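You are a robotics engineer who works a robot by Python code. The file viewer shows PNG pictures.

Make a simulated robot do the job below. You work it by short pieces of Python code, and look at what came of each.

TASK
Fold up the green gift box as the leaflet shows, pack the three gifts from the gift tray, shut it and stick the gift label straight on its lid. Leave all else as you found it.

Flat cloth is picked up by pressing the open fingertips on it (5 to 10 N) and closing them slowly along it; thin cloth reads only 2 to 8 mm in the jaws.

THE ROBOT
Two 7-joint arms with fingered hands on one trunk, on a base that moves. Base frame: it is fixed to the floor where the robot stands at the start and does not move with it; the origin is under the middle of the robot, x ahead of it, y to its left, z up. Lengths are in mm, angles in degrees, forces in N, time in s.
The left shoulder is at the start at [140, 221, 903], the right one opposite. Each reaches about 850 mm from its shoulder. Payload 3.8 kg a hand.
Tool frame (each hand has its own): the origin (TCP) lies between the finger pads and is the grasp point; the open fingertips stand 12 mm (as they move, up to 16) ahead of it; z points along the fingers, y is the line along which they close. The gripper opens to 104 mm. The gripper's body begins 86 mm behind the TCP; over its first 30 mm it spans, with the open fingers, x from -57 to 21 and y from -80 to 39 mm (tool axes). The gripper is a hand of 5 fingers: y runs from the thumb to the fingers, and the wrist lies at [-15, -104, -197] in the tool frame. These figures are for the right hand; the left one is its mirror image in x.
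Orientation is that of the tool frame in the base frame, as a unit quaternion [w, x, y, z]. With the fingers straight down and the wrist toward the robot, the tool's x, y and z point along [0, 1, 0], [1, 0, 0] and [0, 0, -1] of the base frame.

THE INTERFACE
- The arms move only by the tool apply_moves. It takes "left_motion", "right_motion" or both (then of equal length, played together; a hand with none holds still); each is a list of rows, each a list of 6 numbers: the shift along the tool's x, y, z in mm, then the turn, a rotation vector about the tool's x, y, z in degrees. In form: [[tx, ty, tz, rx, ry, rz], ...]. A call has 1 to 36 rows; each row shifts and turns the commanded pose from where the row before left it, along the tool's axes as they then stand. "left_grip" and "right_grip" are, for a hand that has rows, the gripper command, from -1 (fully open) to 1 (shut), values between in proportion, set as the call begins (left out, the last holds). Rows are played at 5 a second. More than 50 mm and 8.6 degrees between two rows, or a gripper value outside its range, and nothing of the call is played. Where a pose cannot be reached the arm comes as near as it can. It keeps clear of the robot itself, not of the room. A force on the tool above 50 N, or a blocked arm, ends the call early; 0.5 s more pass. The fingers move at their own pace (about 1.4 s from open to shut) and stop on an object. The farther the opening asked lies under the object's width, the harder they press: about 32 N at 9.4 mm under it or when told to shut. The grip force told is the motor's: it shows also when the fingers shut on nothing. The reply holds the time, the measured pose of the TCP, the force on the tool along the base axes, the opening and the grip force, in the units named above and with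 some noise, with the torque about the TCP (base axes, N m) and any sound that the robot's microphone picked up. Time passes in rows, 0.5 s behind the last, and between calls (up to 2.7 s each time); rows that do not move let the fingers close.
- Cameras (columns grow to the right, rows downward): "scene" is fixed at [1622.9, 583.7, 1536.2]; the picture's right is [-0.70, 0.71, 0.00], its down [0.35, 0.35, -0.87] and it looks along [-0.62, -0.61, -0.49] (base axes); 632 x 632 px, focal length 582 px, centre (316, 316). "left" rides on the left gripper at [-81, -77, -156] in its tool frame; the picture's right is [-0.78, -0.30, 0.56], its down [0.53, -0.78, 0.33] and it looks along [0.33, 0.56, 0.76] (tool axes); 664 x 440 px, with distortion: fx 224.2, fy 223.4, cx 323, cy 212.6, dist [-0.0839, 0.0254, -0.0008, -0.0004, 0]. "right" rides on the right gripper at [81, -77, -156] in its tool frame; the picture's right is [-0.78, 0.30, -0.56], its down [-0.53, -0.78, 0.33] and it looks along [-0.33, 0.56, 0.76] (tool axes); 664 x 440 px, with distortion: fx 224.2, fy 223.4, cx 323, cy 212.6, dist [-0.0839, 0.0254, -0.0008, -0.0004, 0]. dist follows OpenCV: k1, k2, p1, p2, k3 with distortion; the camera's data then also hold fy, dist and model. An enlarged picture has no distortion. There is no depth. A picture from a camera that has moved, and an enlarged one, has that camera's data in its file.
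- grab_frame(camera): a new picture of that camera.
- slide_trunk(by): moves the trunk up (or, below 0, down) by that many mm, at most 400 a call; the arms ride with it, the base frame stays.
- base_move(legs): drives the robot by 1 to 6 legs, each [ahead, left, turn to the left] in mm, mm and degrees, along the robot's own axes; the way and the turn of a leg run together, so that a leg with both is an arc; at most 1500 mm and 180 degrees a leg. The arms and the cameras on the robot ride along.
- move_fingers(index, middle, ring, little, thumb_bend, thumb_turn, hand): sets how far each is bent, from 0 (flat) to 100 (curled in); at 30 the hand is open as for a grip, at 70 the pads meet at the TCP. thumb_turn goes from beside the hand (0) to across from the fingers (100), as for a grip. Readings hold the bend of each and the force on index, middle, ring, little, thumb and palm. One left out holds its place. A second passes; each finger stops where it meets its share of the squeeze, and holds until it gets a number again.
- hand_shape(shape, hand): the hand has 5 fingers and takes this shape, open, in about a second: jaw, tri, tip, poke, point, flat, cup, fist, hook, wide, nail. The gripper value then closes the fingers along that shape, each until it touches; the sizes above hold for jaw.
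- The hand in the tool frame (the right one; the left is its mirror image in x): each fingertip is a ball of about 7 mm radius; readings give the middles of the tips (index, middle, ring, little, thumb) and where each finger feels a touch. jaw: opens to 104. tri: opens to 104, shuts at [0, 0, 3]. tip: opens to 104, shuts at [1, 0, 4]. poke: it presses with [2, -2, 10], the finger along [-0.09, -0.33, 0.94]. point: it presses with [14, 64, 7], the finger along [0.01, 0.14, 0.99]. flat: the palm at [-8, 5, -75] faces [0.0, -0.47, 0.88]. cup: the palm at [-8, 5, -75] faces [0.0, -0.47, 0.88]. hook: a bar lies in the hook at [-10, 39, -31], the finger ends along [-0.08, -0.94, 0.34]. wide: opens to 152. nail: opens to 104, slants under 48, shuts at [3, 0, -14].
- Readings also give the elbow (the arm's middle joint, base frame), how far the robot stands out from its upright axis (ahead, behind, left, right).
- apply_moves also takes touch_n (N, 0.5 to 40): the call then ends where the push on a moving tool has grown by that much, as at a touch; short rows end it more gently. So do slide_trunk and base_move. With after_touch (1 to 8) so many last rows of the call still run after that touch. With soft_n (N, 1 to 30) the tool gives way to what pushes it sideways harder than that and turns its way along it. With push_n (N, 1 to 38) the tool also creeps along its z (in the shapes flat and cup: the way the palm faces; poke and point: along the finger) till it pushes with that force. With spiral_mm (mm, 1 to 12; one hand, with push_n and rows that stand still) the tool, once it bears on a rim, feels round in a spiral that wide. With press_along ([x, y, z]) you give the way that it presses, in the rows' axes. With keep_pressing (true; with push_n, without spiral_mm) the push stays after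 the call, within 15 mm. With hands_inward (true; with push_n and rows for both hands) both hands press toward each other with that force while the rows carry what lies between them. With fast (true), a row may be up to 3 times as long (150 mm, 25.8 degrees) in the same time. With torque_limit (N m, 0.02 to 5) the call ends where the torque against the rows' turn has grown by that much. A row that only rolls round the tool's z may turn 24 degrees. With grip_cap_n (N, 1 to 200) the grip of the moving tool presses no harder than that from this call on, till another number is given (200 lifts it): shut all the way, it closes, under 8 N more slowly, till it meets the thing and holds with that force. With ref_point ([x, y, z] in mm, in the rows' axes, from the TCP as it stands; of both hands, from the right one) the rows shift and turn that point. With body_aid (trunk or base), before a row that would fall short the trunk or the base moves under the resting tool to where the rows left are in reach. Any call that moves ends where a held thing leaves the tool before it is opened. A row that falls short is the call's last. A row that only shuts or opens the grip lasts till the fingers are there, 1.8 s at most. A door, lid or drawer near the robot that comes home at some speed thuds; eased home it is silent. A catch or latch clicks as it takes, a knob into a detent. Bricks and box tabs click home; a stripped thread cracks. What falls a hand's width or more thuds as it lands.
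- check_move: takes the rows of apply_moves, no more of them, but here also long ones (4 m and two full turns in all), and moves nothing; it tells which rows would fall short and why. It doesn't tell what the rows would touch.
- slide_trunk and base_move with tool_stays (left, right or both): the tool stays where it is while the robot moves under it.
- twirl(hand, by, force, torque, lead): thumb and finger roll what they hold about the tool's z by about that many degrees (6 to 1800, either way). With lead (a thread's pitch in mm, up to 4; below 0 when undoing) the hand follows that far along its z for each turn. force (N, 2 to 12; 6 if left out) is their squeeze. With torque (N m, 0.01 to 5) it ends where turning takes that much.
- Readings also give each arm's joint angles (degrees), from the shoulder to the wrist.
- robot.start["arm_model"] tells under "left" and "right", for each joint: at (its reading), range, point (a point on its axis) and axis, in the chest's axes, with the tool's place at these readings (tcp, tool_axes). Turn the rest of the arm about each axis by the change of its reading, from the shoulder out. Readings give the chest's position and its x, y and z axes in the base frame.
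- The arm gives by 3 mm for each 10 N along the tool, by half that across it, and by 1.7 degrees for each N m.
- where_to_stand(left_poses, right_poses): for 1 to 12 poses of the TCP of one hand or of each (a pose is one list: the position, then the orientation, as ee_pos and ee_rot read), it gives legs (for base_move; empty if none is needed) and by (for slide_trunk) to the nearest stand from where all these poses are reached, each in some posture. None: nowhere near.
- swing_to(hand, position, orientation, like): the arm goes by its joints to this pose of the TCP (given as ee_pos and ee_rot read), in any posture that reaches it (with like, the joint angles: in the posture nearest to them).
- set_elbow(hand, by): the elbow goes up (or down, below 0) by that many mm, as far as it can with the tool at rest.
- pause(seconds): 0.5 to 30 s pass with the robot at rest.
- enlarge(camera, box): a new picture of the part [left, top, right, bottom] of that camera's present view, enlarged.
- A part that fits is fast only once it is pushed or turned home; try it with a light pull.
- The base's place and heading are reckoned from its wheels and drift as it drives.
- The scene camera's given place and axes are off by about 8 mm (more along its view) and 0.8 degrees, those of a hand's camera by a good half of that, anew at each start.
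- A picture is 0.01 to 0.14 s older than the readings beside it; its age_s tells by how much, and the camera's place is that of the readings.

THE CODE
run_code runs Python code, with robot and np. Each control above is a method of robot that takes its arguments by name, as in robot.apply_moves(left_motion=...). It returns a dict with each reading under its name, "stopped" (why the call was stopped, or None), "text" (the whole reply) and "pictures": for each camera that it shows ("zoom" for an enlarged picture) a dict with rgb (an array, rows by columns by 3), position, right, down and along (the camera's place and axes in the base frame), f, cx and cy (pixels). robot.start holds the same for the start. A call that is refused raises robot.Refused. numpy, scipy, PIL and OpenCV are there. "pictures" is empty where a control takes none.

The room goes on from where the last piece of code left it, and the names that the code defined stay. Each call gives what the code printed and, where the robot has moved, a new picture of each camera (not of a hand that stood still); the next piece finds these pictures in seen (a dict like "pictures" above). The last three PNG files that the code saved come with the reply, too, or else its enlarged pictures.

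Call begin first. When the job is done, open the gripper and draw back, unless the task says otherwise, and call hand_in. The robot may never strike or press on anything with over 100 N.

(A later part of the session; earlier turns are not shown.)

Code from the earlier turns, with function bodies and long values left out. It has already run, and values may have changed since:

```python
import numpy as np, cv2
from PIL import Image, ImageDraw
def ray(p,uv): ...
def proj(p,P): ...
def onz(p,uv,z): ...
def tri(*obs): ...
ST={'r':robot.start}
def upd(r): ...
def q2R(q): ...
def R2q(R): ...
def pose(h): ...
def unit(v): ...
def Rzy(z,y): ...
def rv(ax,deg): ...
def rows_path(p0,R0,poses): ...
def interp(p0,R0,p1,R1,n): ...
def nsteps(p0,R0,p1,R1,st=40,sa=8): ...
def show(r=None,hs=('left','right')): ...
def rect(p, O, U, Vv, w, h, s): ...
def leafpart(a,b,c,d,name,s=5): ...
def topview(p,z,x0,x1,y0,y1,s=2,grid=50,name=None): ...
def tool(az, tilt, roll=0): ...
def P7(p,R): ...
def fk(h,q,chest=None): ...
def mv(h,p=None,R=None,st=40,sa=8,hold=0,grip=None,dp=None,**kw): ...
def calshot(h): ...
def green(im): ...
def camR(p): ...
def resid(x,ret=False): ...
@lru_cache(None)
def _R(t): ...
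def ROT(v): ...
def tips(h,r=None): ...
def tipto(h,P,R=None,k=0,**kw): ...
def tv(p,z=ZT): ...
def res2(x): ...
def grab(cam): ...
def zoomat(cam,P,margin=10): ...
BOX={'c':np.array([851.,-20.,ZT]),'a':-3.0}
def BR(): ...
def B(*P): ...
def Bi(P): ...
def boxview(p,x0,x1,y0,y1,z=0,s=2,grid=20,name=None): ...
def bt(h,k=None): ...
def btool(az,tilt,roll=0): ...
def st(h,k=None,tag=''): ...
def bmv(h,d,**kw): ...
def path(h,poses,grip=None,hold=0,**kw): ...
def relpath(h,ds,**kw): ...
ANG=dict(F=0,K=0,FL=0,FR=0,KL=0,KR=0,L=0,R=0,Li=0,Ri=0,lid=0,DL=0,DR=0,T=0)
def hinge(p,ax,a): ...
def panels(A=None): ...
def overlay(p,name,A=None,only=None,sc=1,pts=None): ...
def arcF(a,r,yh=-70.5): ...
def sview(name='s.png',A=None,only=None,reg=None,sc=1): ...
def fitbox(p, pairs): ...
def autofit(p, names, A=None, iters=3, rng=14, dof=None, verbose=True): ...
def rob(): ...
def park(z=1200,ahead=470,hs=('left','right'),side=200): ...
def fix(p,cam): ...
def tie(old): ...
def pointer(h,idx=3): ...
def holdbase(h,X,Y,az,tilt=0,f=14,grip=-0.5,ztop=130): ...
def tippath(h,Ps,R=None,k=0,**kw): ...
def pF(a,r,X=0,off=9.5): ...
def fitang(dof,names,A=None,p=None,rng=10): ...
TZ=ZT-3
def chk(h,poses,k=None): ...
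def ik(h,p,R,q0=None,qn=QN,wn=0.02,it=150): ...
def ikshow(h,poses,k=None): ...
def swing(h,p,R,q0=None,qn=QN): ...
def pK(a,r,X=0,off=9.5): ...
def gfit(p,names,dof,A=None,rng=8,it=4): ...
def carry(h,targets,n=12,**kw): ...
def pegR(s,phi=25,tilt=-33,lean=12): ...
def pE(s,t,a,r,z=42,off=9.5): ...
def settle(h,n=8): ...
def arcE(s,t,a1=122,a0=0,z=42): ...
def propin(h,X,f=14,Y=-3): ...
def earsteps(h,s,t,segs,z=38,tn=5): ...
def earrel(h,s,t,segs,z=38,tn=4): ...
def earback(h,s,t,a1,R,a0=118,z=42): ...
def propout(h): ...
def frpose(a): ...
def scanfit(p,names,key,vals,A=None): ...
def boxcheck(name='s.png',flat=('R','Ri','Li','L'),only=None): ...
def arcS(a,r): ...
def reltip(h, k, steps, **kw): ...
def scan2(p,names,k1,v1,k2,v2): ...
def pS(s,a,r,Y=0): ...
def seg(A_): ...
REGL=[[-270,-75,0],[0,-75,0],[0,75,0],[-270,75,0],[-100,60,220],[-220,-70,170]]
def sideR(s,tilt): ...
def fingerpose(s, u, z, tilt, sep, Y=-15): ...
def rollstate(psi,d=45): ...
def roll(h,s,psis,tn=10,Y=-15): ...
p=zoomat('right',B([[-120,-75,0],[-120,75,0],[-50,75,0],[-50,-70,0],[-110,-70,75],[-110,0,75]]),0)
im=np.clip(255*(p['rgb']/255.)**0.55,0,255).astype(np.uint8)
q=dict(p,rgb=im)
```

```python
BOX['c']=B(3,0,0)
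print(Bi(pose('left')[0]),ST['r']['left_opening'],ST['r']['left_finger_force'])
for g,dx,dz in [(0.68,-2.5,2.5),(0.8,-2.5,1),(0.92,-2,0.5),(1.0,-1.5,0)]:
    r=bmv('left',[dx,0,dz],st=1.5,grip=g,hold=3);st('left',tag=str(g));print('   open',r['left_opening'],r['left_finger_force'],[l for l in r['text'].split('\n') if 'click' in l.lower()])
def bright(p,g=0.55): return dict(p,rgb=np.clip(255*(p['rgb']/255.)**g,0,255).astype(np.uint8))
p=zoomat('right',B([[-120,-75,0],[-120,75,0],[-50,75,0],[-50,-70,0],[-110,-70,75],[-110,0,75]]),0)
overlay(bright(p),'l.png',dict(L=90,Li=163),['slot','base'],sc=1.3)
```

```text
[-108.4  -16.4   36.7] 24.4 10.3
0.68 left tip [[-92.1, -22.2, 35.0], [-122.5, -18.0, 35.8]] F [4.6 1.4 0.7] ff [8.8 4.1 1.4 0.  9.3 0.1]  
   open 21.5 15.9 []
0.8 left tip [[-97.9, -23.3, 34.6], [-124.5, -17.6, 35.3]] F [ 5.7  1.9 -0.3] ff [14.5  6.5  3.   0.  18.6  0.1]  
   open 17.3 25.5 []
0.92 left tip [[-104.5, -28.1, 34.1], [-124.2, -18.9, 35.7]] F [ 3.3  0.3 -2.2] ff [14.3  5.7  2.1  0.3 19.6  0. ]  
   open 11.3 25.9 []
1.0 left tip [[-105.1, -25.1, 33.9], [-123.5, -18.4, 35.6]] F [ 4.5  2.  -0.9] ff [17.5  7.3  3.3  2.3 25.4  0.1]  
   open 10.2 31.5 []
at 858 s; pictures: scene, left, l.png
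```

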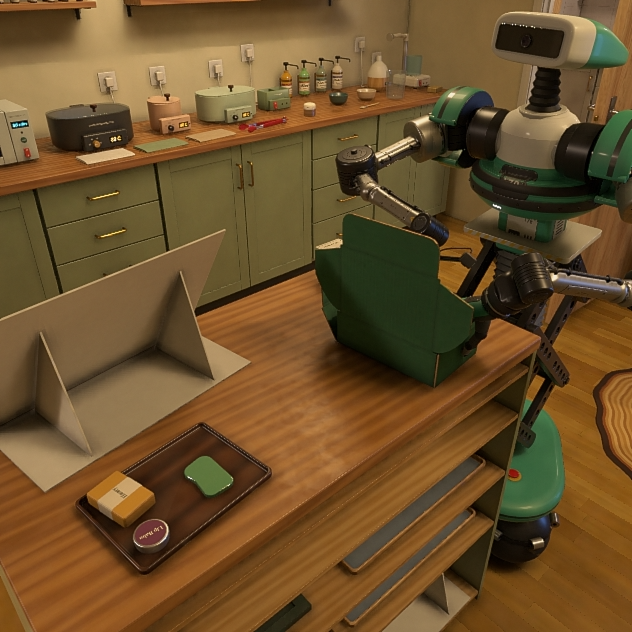

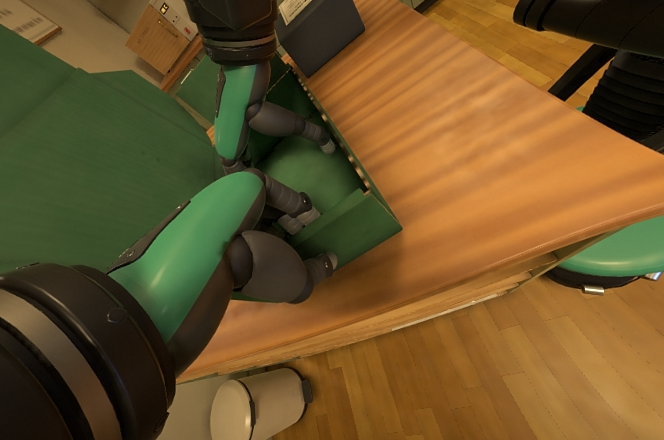

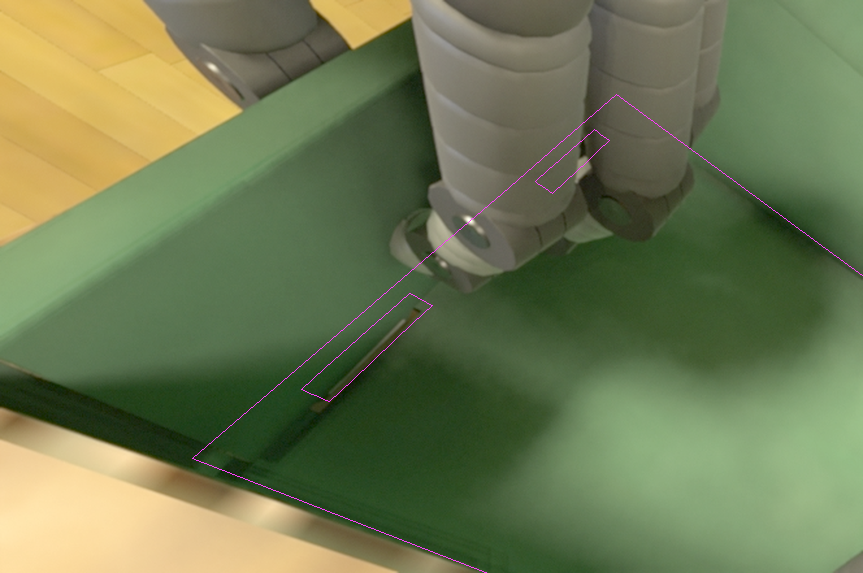

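```python
def snd(r):
    known=set(robot.start.keys())
    return {k:v for k,v in r.items() if k not in known and k!='pictures'}
r=bmv('left',[3,0,0],st=1,hold=2);st('left');print(snd(r))
for i in range(3):
    r=bmv('left',[0,0,-2],st=1,hold=2);st('left');print(snd(r))
    if r['left_ft_force'][2]>9:break
p=zoomat('right',B([[-120,-65,0],[-120,10,0],[-80,10,0],[-80,-65,0],[-110,-60,25]]),0)
overlay(bright(p),'l.png',None,['xx'],sc=1.3)
```

```text
left tip [[-105.7, -20.1, 35.0], [-123.1, -17.2, 35.5]] F [-0.  -2.2 -0.9] ff [15.3  8.2  3.3  0.3 27.   0. ]  
{'left_mean force': [0.73, -0.78, -0.83], 'left_touch': [[-4.0, 7.2, 3.0], [10.5, 7.4, 2.6], [26.9, 6.2, -1.0], [42.3, 6.3, -12.8], [-0.1, -1.8, 1.6]], 'right_mean force': [-1.15, 1.75, 14.24], 'right_still pressing with': 14, 'right_touch': [None, [-6.9, 62.4, 11.3], None, None, [4.1, -62.2, 8.0]], "left joints allow a turn about the tool's z of": [120.0, -130.0], 'stops so far': 1}
 left tip [[-105.0, -22.5, 35.0], [-123.1, -16.7, 34.8]] F [-0.7  0.7  4. ] ff [14.8  9.3  3.2  0.6 28.1  0.1]  
{'left_mean force': [-1.51, 0.66, 2.19], 'left_touch': [[-6.0, 7.0, 2.9], [9.0, 7.0, 2.5], [27.3, 6.7, -1.5], [44.1, 5.7, -12.9], [-1.3, -3.1, 2.2]], 'right_mean force': [-0.89, 1.69, 13.77], 'right_still pressing with': 14, 'right_touch': [None, [-7.2, 61.7, 11.3], None, None, [4.0, -60.8, 7.4]], "left joints allow a turn about the tool's z of": [120.0, -210.0], 'stops so far': 1}
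 left tip [[-105.0, -19.3, 35.4], [-123.2, -17.4, 36.0]] F [-1.8 -3.3  5. ] ff [14.   9.3  3.3  1.1 28.4  0. ]  
{'left_mean force': [-2.42, 1.71, 4.91], 'left_touch': [[-1.4, 7.5, 3.1], [10.1, 6.6, 1.3], [27.0, 6.9, -1.3], [43.0, 4.9, -12.2], [-0.3, -3.1, 1.7]], 'right_mean force': [-0.1, 1.57, 13.16], 'right_still pressing with': 14, 'right_touch': [None, [-6.3, 62.2, 11.4], None, None, [4.2, -61.1, 8.9]], "left joints allow a turn about the tool's z of": [120.0, -210.0], 'stops so far': 1}
 left tip [[-105.0, -19.5, 35.1], [-123.2, -17.6, 35.8]] F [-0.4 -2.5  6.3] ff [14.3  9.6  3.3  1.8 28.7  0. ]  
{'left_mean force': [-1.92, 1.2, 6.66], 'left_touch': [[-2.0, 7.2, 3.0], [10.4, 6.3, 0.5], [26.5, 5.9, -0.3], [44.4, 4.6, -12.7], [0.4, -3.3, 1.7]], 'right_mean force': [0.57, 1.58, 12.75], 'right_still pressing with': 14, 'right_touch': [None, [-6.7, 61.6, 10.7], None, None, [5.2, -61.3, 7.8]], "left joints allow a turn about the tool's z of": [120.0, -210.0], 'stops so far': 1}
at 867 s; pictures: scene, l.png
```

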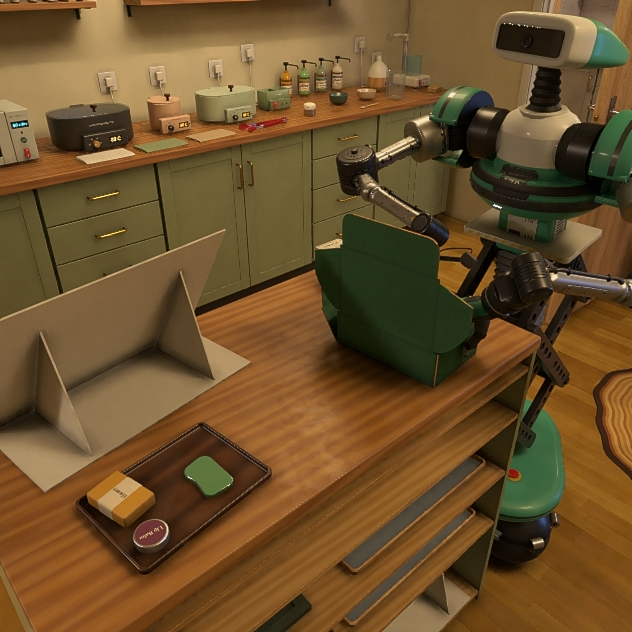

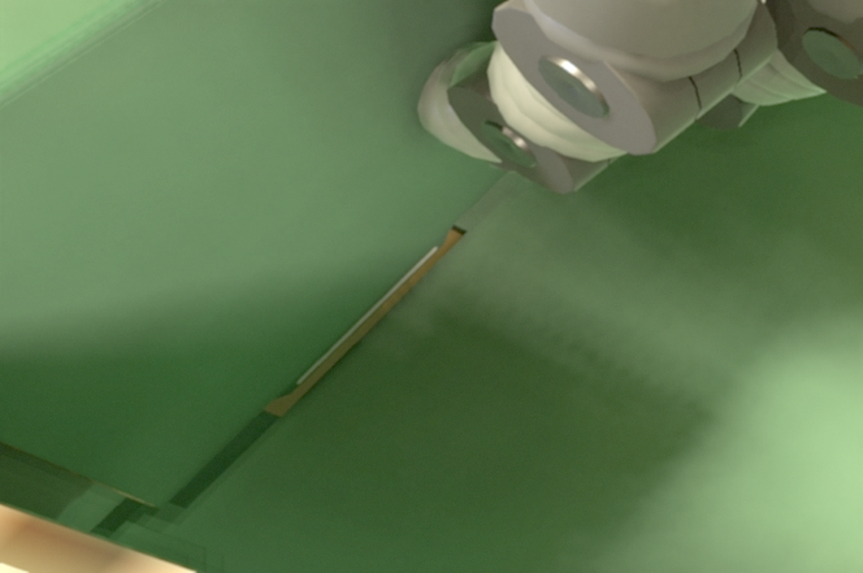

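```python
bmv('left',[0,0,4],st=1)
for g in [0.8,0.7,0.55,0.3]:
    r=mv('left',grip=g,hold=4);st('left',tag=str(g));print('   open',r['left_opening'],[k for k in snd(r) if 'ound' in k])
p=zoomat('right',B([[-120,-75,0],[-120,75,0],[-50,75,0],[-50,-70,0],[-110,-70,75],[-110,0,75]]),0)
overlay(bright(p),'l.png',None,['xx'],sc=1.3)
```

```text
0.8 left tip [[-104.8, -23.2, 32.6], [-126.5, -17.2, 32.9]] F [-0.9 -0.6 -0.2] ff [0.6 0.1 1.  0.3 2.2 0. ]  ['heard: click, click']
   open 9.6 []
0.7 left tip [[-99.6, -23.3, 32.2], [-130.6, -17.0, 32.9]] F [-0.7 -0.   0.4] ff [0. 0. 0. 0. 0. 0.]  
   open 14.6 []
0.55 left tip [[-96.2, -22.6, 32.6], [-135.3, -16.6, 31.8]] F [ 0.2  0.1 -1.4] ff [0.  0.  0.  0.  0.1 0. ]  
   open 21.4 []
0.3 left tip [[-89.7, -23.0, 32.4], [-140.3, -16.7, 31.9]] F [-0.   0.1 -0.6] ff [0.  0.1 0.  0.  0.  0.1]  
   open 34.9 []
at 878 s; pictures: scene, left, l.png
```

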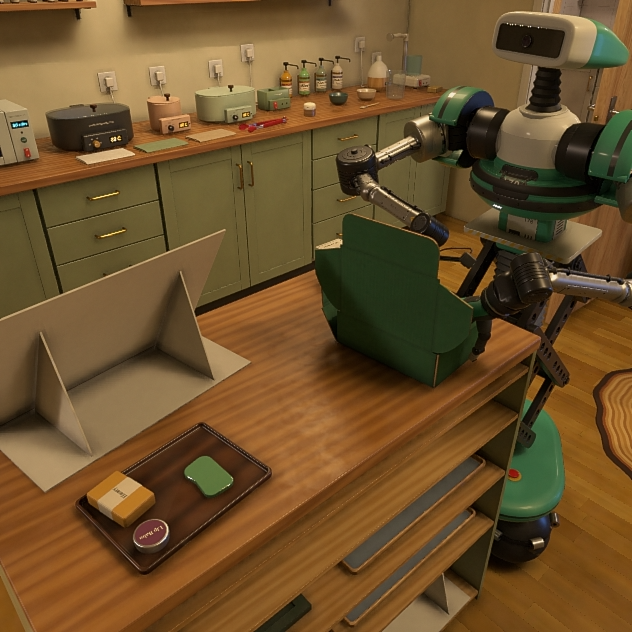

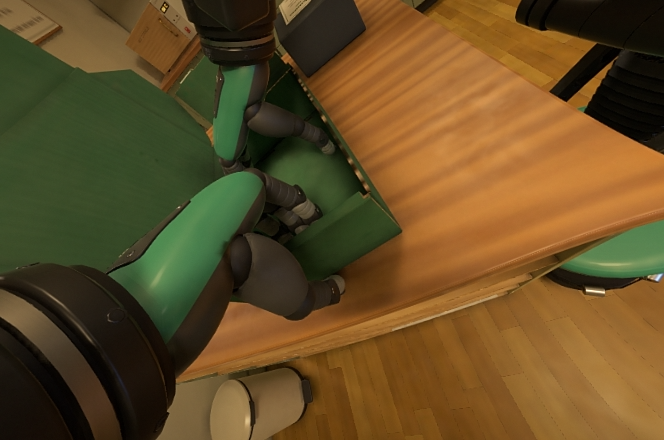

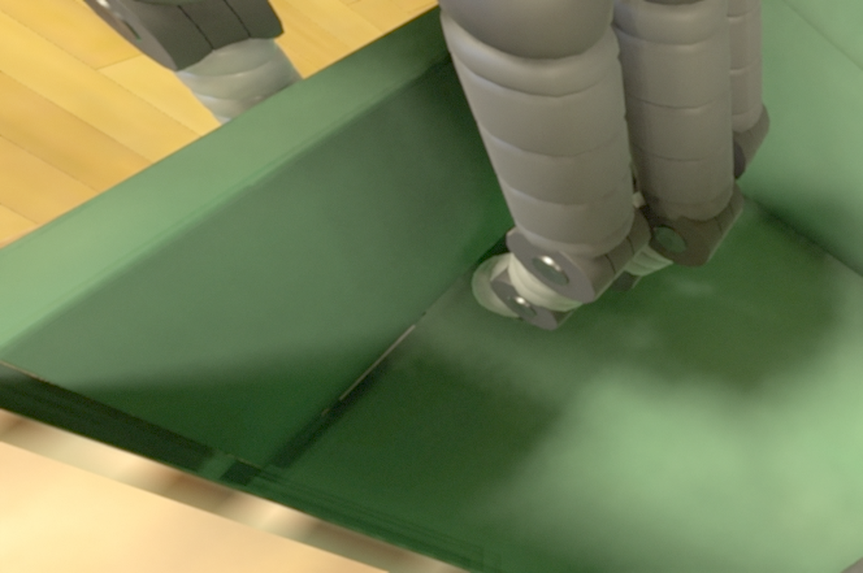

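```python
ANG.update(L=90,Li=180)
bmv('left',[0,0,95],st=20);mv('left',B(-250,-40,180),btool(45,0))
propout('right');mv('right',B(40,-40,230),btool(90,0));mv('right',B(260,-40,240),btool(140,10));upd(robot.pause(seconds=1.5))
REGB=[[-130,-75,0],[180,75,0],[-130,75,0],[-170,-75,90],[170,75,210],[100,75,290],[-100,75,290]]
def boxfit2(name='s.png',names=('K','L','R'),only=None):
    z=sview(None,reg=REGB);autofit(z,list(names),iters=4,rng=10)
    print('lid',scanfit(z,['T','DR','DL'],'lid',np.arange(-25,25,0.5)),'K',ANG['K'])
    if name:overlay(z,name,None,only)
    return z
z=boxfit2(names=('K','L'))
overlay(grab('left'),'l.png',None,['K','F','L','R','base'],sc=1.4)
```

```text
fit [836.2  33.2 -90.6] n 92 med 0.47
lid -1.0 K 89
at 893 s; pictures: scene, right, left, s.png, l.png
```

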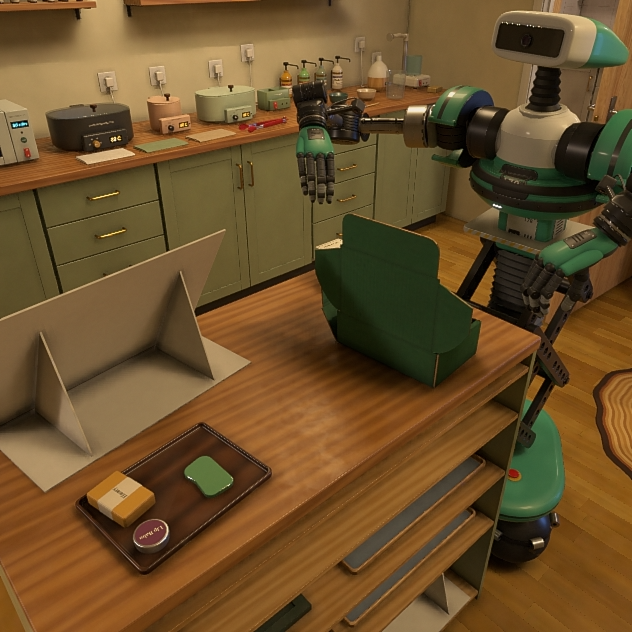

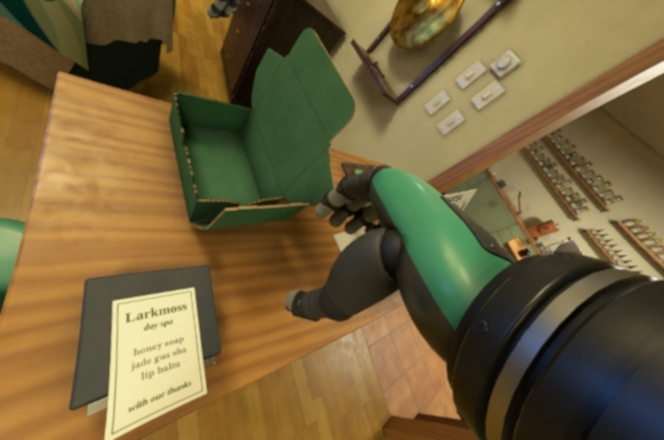

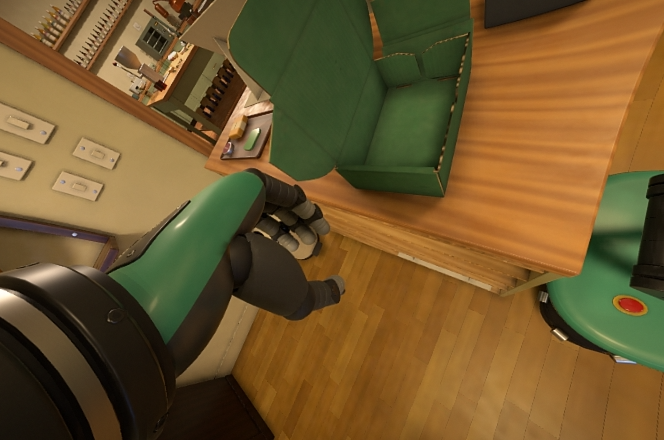

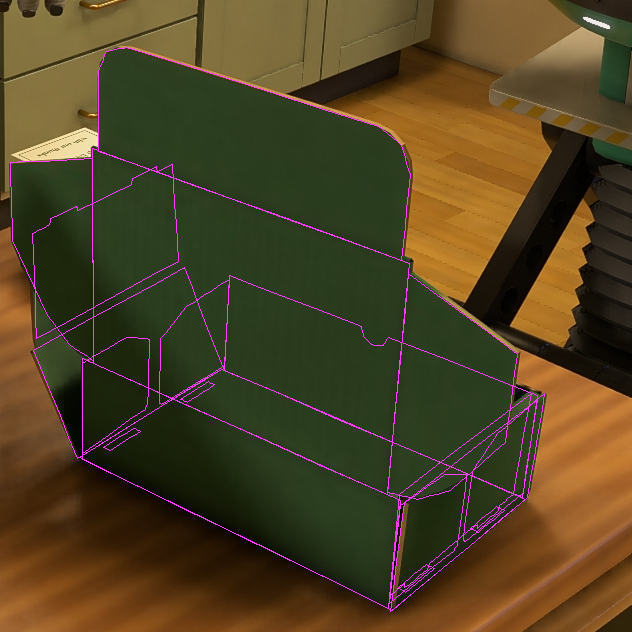

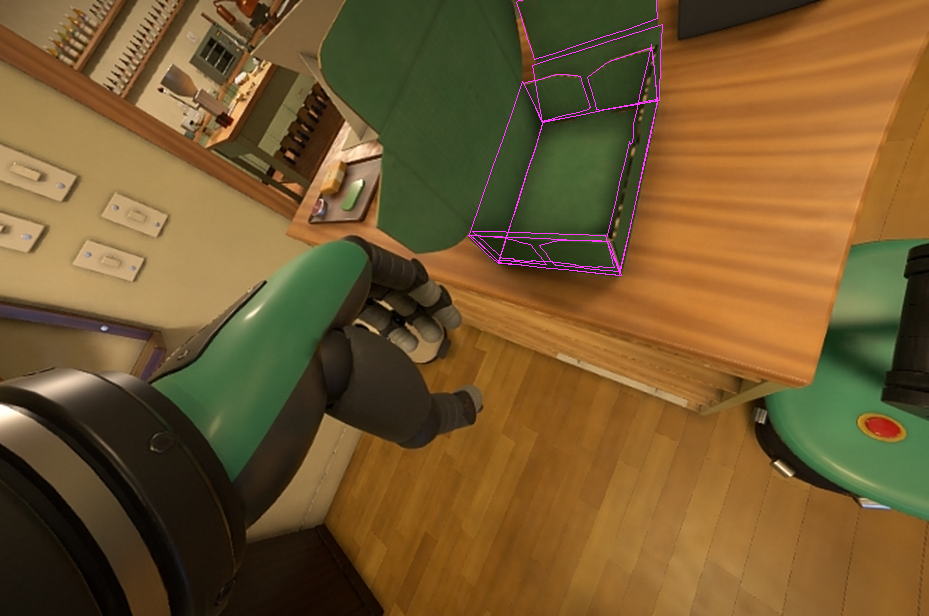

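```python
mv('left',B(-120,-30,190),btool(90,0),grip=-0.3)
propin('left',-25,f=16,Y=-1);print(ST['r']['left_joint angles'])
p,R=fingerpose(1,230,170,20,118);mv('right',p,R,grip=-1)
p,R=fingerpose(1,205,105,25,118);mv('right',p,R,st=25);st('right');print(ST['r']['right_joint angles'],ST['r']['right_elbow'])
r=path('right',[fingerpose(1,u,z,25,118) for u,z in [(190,105),(175,106),(162,109),(150,112),(138,115),(126,117),(115,117),(106,118)]],touch_n=6);st('right')
if not r['stopped']:roll('right',1,[22,35,48,60,75,90,105])
st('left')
overlay(grab('left'),'l.png',dict(R=90,Ri=105),['R','base','slot'],sc=1.2)
```

```text
left tip [[-20.7, 38.8, 20.5], [-27.3, -43.6, 21.1]] F [ 0.3 -0.8  0. ] ff [0.  0.  0.1 0.  0.  0.1]  
 left tip [[-20.0, 56.9, 22.3], [-27.6, -60.2, 23.8]] F [ 0.4 -0.8  0.1] ff [0.  0.  0.1 0.  0.1 0. ]  
 left tip [[-19.4, 57.0, 8.8], [-27.0, -61.9, 6.2]] F [-2.5 -3.9 16.2] ff [ 0.1 13.9  0.   0.1  2.   0. ]  
[559.8, 351.8, 1020.5]
[53.1, 29.9, -58.1, 104.8, 22.1, -85.6, 60.1]
 right tip [[207.8, -17.4, 102.8], [315.8, -11.0, 56.6]] F [0.5 0.3 1.3] ff [0. 0. 0. 0. 0. 0.]  
[66.3, 45.8, -52.6, 61.5, 126.6, -87.0, -84.7] [507.4, -405.5, 1094.6]
 right tip [[108.7, -20.8, 117.4], [216.6, -15.9, 69.2]] F [ 0.2 -0.4  0.2] ff [0.1 0.6 0.1 0.  0.  0. ]  
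35 g=-0.63 right tip [[92.5, -21.1, 120.8], [181.4, -15.5, 75.6]] F [ 1.6  0.1 -0.2] ff [0.8 0.3 0.1 0.  0.  0. ]  
48 g=-0.38 right tip [[86.4, -20.3, 111.5], [158.6, -14.0, 70.4]] F [ 1.7 -0.6  0.9] ff [2.  0.  0.  0.1 0.  0.1]  
60 g=-0.22 right tip [[75.2, -20.5, 105.4], [141.5, -15.7, 63.9]] F [1.8 1.2 2.1] ff [0.1 2.1 0.1 0.  0.  0. ]  
75 g=-0.06 right tip [[69.3, -21.8, 98.3], [129.4, -15.6, 58.4]] F [1.1 0.  1.3] ff [0.1 1.7 0.  0.  0.1 0.1]  
90 g=-0.02 right tip [[65.2, -21.8, 84.4], [124.8, -15.5, 50.6]] F [0.9 0.7 1.9] ff [0.  2.  0.  0.1 0.2 0. ]  
105 g=0.04 right tip [[67.4, -21.7, 69.9], [123.3, -15.7, 47.8]] F [2.5 0.1 4.1] ff [1.5 0.3 0.1 0.1 2.6 0. ]  
 left tip [[-18.7, 57.7, 8.6], [-26.3, -58.7, 7.9]] F [-1.7 -3.  15.7] ff [ 0.  12.2  0.   0.1  3.5  0. ]
at 930 s; pictures: scene, right, left, l.png
```

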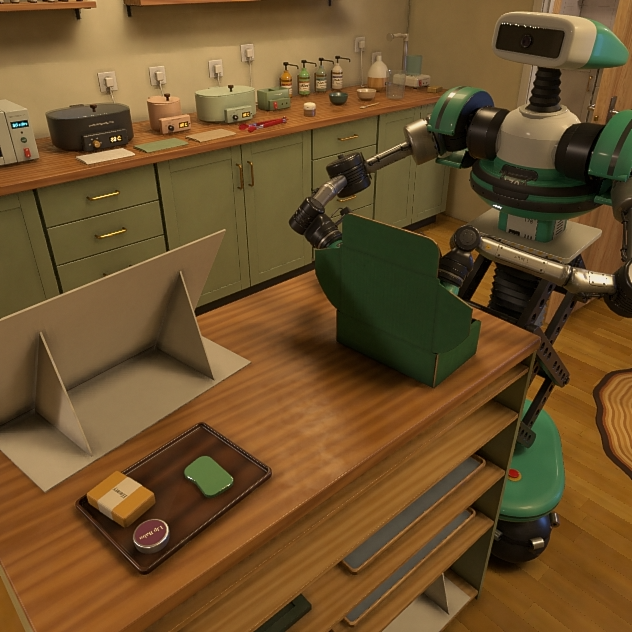

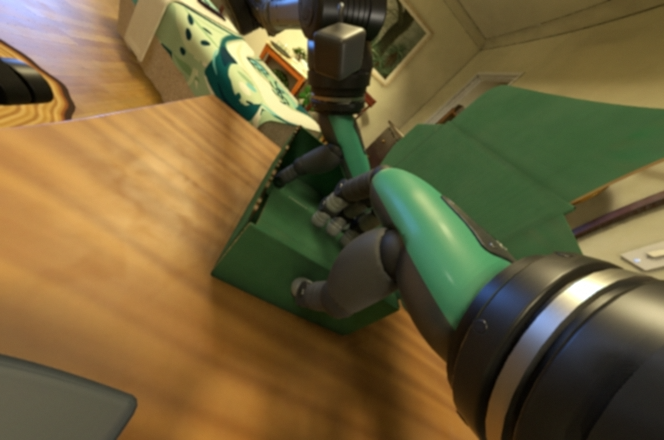

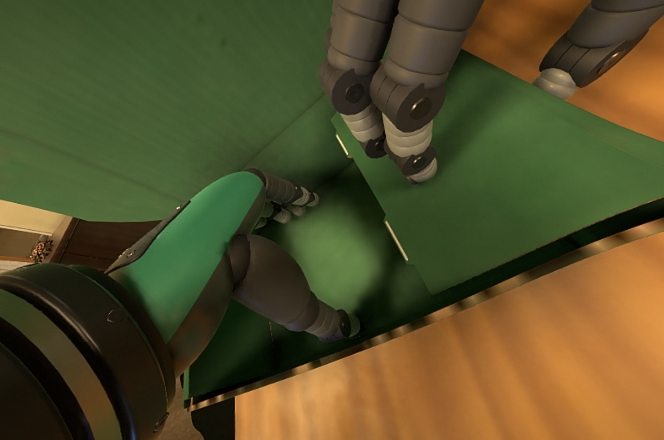

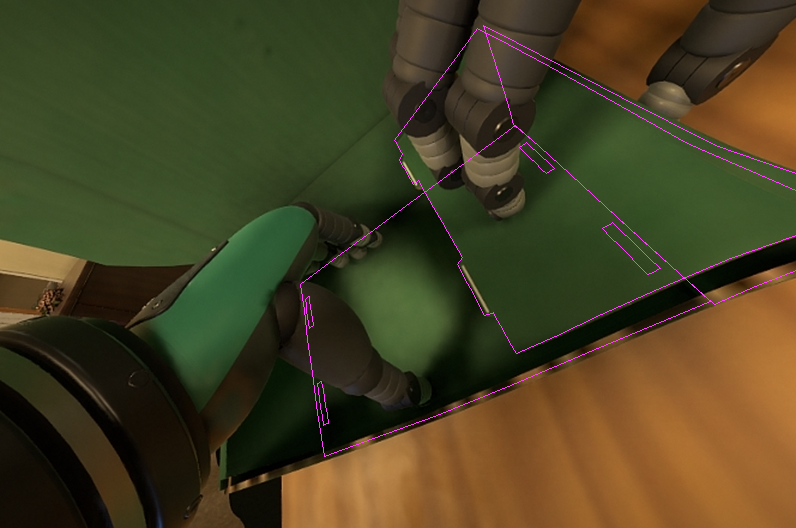

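```python
def heard(r): return [l for l in r['text'].split('\n') if 'sound' in l.lower() or 'heard' in l.lower()]
r=roll('right',1,[105,120,135,150,160]);print(Bi(pose('right')[0]))
if not r['stopped']:
  for g,dx,dz in [(0.68,2.5,2.5),(0.8,2,1),(0.92,1.5,0.5),(1.0,1,0)]:
    f=(np.array(ST['r']['right_ft_force'])@BR())[0]
    r=bmv('right',[dx+np.clip(f*0.3,-1.5,1.5),0,dz],st=1.5,grip=g,hold=3);st('right',tag=str(g));print('   open',r['right_opening'],r['right_finger_force'],heard(r))
p=zoomat('left',B([[120,-75,0],[120,75,0],[50,75,0],[50,-70,0],[110,-70,75],[110,0,75]]),0)
overlay(bright(p),'l.png',None,['xx'],sc=1.3)
```

```text
120 g=0.14 right tip [[68.0, -20.6, 59.0], [123.2, -14.5, 45.7]] F [ 2.1 -0.5  2.5] ff [0.4 0.  1.1 0.  2.5 0. ]  
135 g=0.26 right tip [[74.4, -19.7, 51.9], [122.7, -14.7, 44.2]] F [4.6 0.5 4. ] ff [1.6 0.4 0.2 0.  6.6 0. ]  
150 g=0.42 right tip [[87.6, -18.7, 42.5], [124.3, -14.1, 39.7]] F [4.5 0.3 4.3] ff [2.3 0.  0.1 0.  7.1 0.1] stopped in row 4 (right hand): the force on the tool changed by as much as was asked; the  
[105.5 -13.2  44. ]
at 938 s; pictures: scene, right, l.png
```

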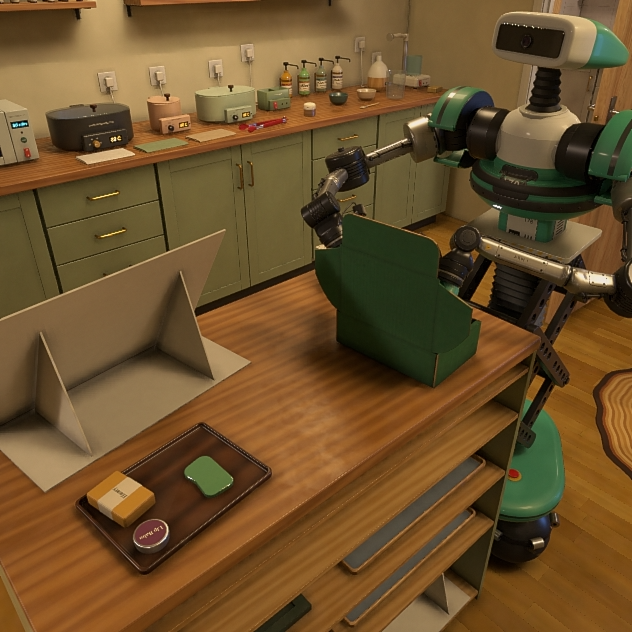

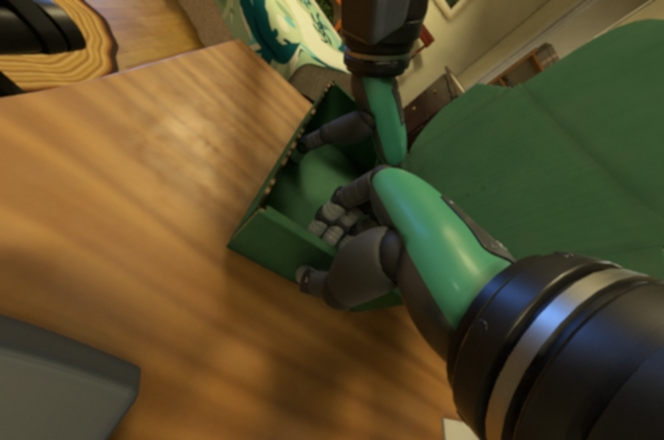

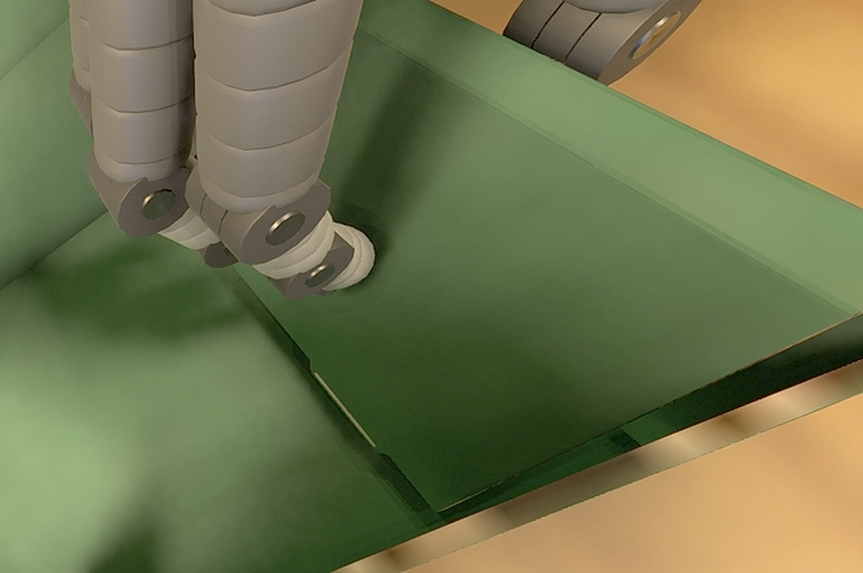

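```python
bmv('right',[3.5,0,1],st=2);st('right')
mv('right',B(106.5,-15,35),sideR(1,2),st=3,grip=0.42);st('right')
for g,dx,dz in [(0.56,1.5,1),(0.68,2,1.5),(0.8,1.5,1),(0.92,1,0.5),(1.0,0.5,0)]:
    f=(np.array(ST['r']['right_ft_force'])@BR())[0]
    r=bmv('right',[dx+np.clip(f*0.35,-2,2),0,dz],st=1.5,grip=g,hold=3);st('right',tag=str(g));print('   open',r['right_opening'],r['right_finger_force'])
p=zoomat('left',B([[120,-75,0],[120,75,0],[50,75,0],[50,-70,0],[110,-70,75],[110,0,75]]),0)
overlay(bright(p),'l.png',None,['xx'],sc=1.3)
```

```text
right tip [[83.0, -19.3, 43.0], [125.6, -13.8, 40.0]] F [-2.  -0.2 -0.2] ff [1.1 0.6 0.4 0.1 0.3 0. ]  
 right tip [[84.3, -22.7, 32.3], [130.7, -15.6, 31.7]] F [-1.8 -0.4  2. ] ff [1.  1.3 0.1 0.  0.  0. ]  
0.56 right tip [[90.1, -21.5, 32.3], [125.7, -15.9, 33.3]] F [-1.7  1.5 -0.3] ff [0.8 1.3 0.5 0.  1.3 0. ]  
   open 22.9 1.0
0.68 right tip [[91.6, -23.3, 32.7], [123.7, -16.5, 33.1]] F [-2.9  0.6 -1.9] ff [5.1 4.1 1.3 0.4 7.7 0. ]  
   open 19.0 9.4
0.8 right tip [[98.0, -21.6, 34.0], [123.0, -15.7, 34.1]] F [ 1.2 -0.3 -4.7] ff [ 7.9  4.5  1.8  0.9 16.3  0. ]  
   open 15.3 18.4
0.92 right tip [[101.1, -20.8, 34.3], [119.4, -16.0, 35.1]] F [ 0.1 -0.8 -6. ] ff [ 8.1  5.   2.5  1.6 18.   0. ]  
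   open 10.0 21.1
1.0 right tip [[101.4, -17.8, 34.6], [120.7, -15.5, 34.9]] F [-1.1 -0.5 -4.6] ff [12.4  8.1  3.6  3.4 26.   0. ]  
   open 8.3 32.3
at 952 s; pictures: scene, right, l.png
```

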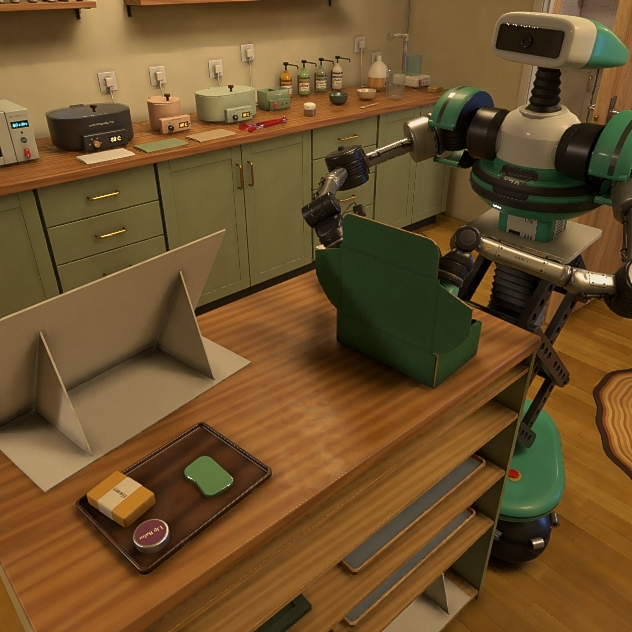

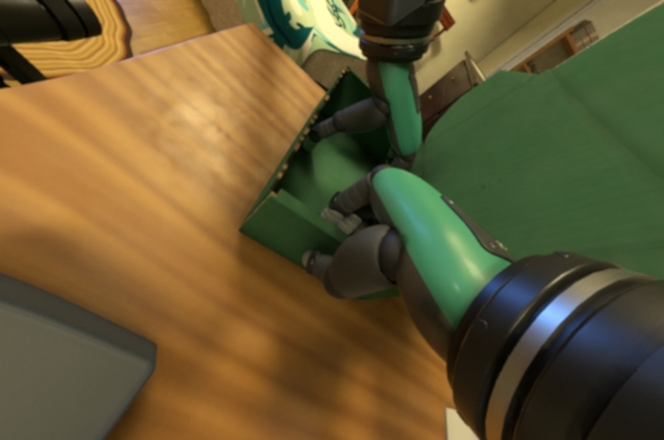

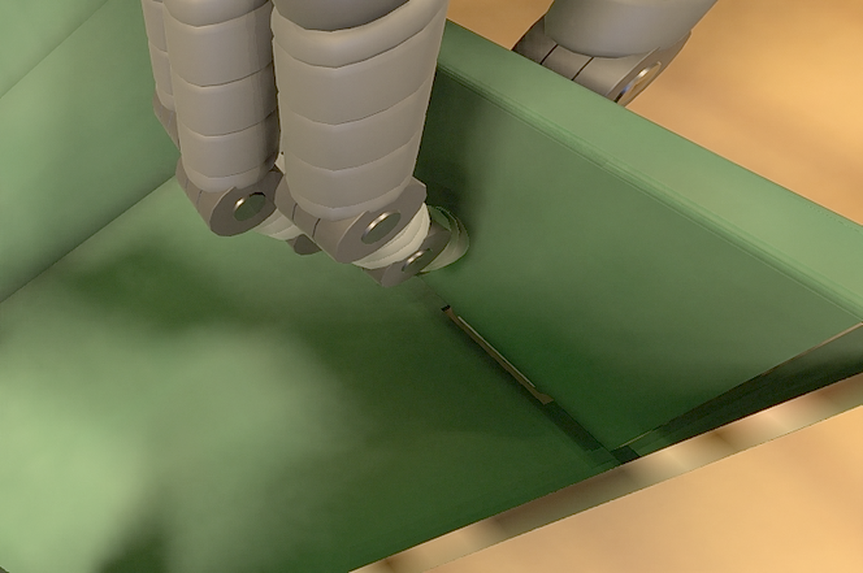

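```python
for i in range(4):
    r=bmv('right',[0,0,-2],st=1,hold=2);st('right')
    if r['right_ft_force'][2]>3:break
for g in [0.8,0.7,0.55,0.3]:
    r=mv('right',grip=g,hold=4);st('right',tag=str(g));print('   open',r['right_opening'])
p=zoomat('left',B([[120,-75,0],[120,75,0],[50,75,0],[50,-70,0],[110,-70,75],[110,0,75]]),0)
overlay(bright(p),'l.png',None,['xx'],sc=1.3)
```

```text
right tip [[101.9, -22.0, 34.4], [120.6, -15.4, 34.9]] F [-0.3 -0.6 -0.4] ff [11.8  7.9  3.9  3.6 27.   0.1]  
 right tip [[101.6, -22.1, 34.1], [120.3, -15.5, 34.6]] F [ 0.  -0.8  4.1] ff [11.7  7.5  3.4  5.1 28.   0.1]  
0.8 right tip [[98.5, -21.7, 32.5], [123.2, -15.4, 33.7]] F [-1.5  0.4  0.1] ff [0.  0.5 0.8 0.4 1.1 0.1]  ['heard: click, click']
   open 11.8
0.7 right tip [[98.1, -21.7, 34.5], [123.2, -15.3, 33.4]] F [-0.   0.2  0.9] ff [0.1 0.1 0.2 0.  0.1 0. ]  
   open 14.1
0.55 right tip [[92.3, -22.0, 33.4], [131.2, -15.1, 32.4]] F [ 0.7 -0.3 -0.6] ff [0.1 0.  0.  0.  0.1 0. ]  ['heard: click, click']
   open 23.4
0.3 right tip [[86.9, -21.7, 32.8], [138.2, -13.9, 32.2]] F [-0.4  0.5 -0.1] ff [0.  0.  0.  0.  0.  0.1]  
   open 35.6
at 964 s; pictures: scene, right, l.png
```

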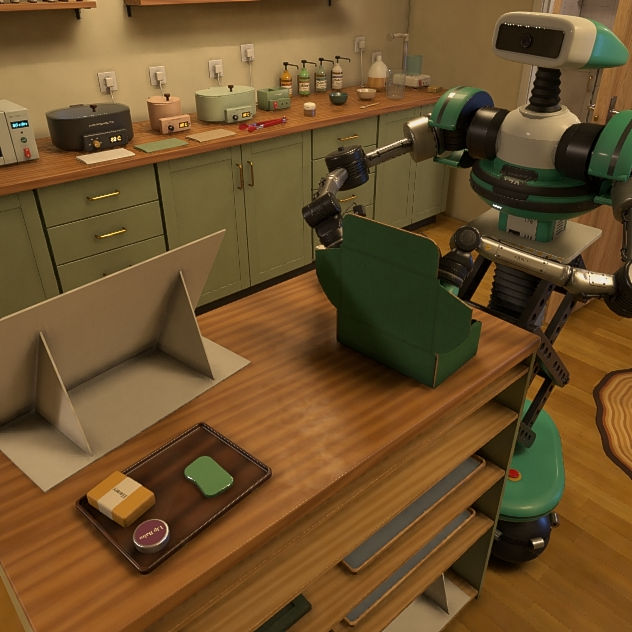

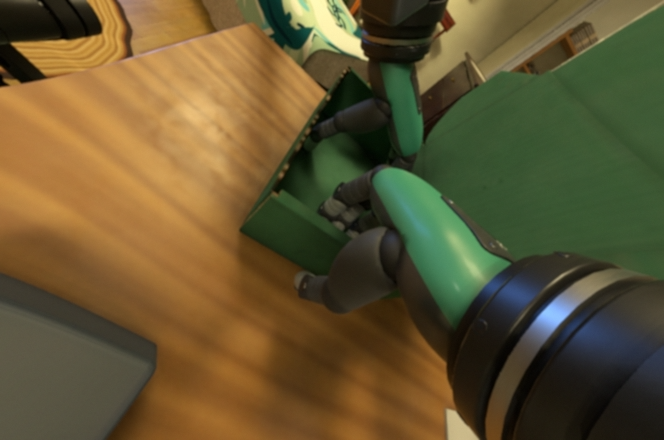

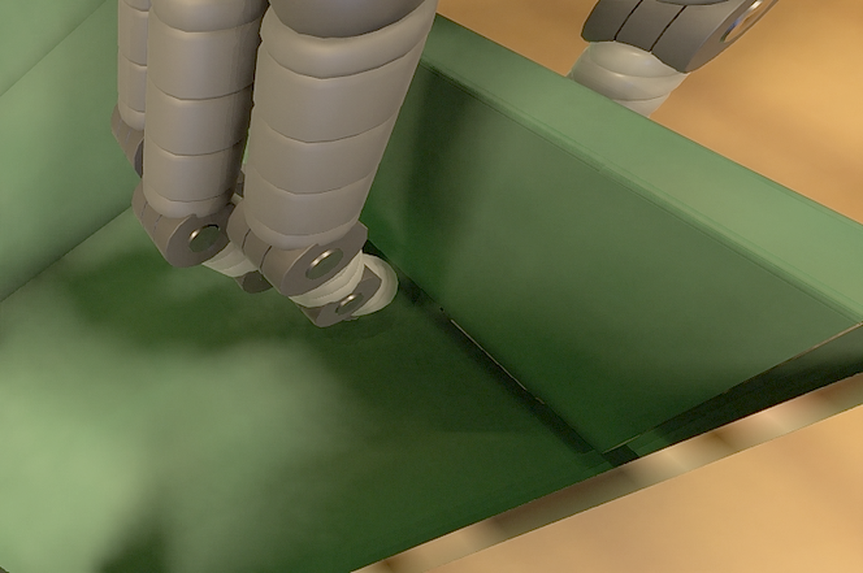

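```python
ANG.update(R=90,Ri=180,FL=90,FR=90,KL=90,KR=90)
r=bmv('right',[0,0,95],st=20);print(heard(r));mv('right',B(260,-40,220),btool(140,10))
propout('left');print(heard(ST['r']))
mv('left',B(-110,0,200),btool(75,-25));upd(robot.pause(seconds=1.5));print(heard(ST['r']))
z=boxfit2(names=('K','L'))
p=zoomat('left',B([[-125,-85,75],[-125,85,75],[125,85,75],[125,-85,75],[-125,-85,0],[125,85,0]]),4)
overlay(bright(p,0.7),'l.png',None,['xx'],sc=1.5);print(Bi(p['position']))
```

```text
[]
[]
[]
fit [837.3  34.8 -91.1] n 106 med 0.51
lid -1.5 K 89
[-28.9 -26.1 366. ]
at 978 s; pictures: scene, right, left, s.png, l.png
```

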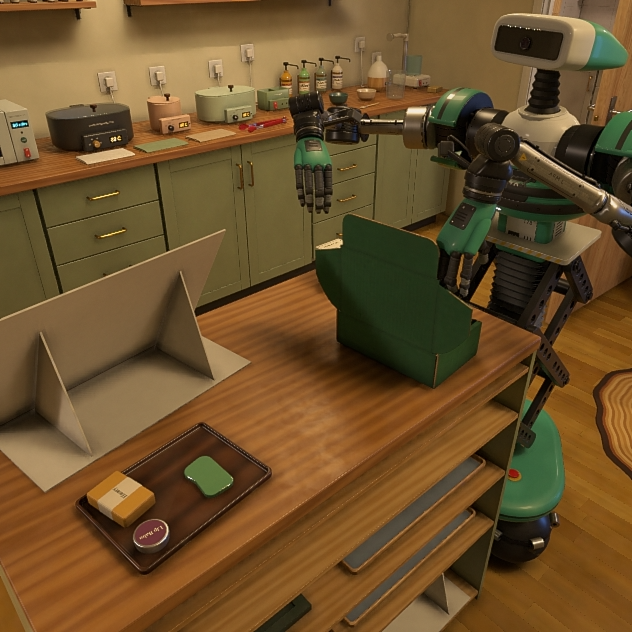

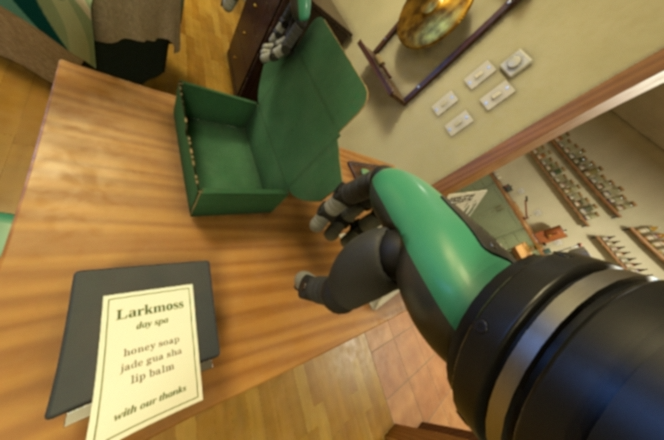

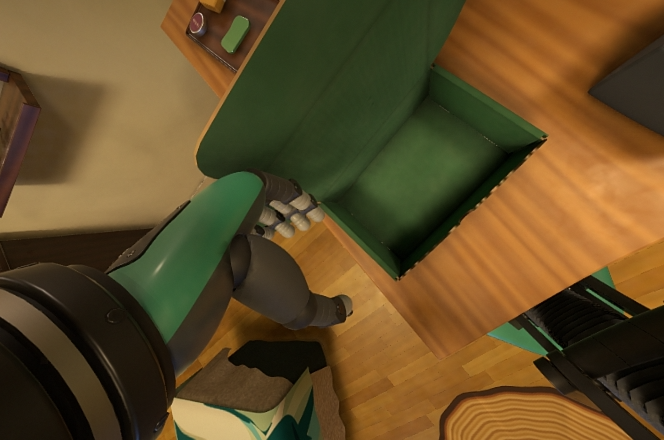

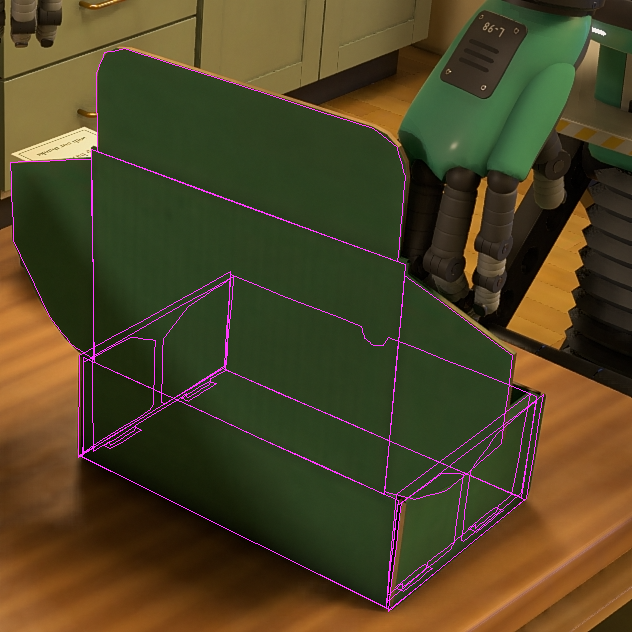

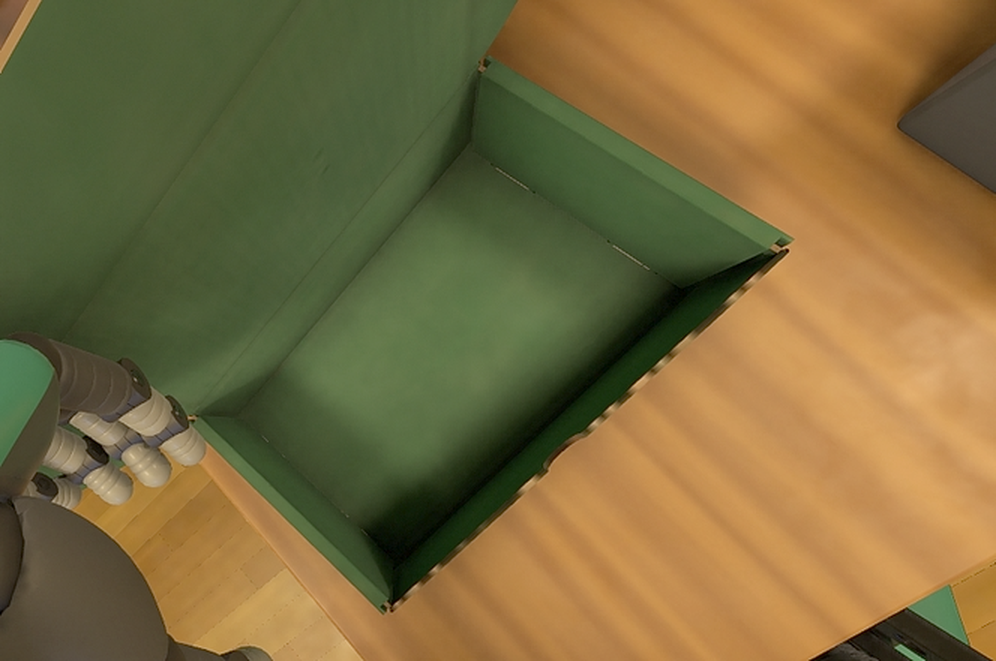

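```python
mv('left',[720,330,1250],tool(0,0));upd(robot.pause(seconds=0.5));a=grab('left')
mv('left',[680,380,1250],tool(70,5));upd(robot.pause(seconds=0.5));b=grab('left')
def floorview(ps,name):
    ims=[np.array(topview(p,0,-700,2300,-300,2200,0.25,250)) for p in ps];Image.fromarray(np.hstack(ims)).save(name)
floorview([a,b],'top0.png')
z=fix(robot.enlarge(camera='scene',box=[65,410,285,590])['pictures']['zoom'],'scene');topview(z,TZ+20,1230,1560,-130,160,2.5,20,'top1.png')
mv('left',[720,300,1250],tool(-10,10))
```

```text
at 986 s; pictures: scene, left, top0.png, top1.png
```

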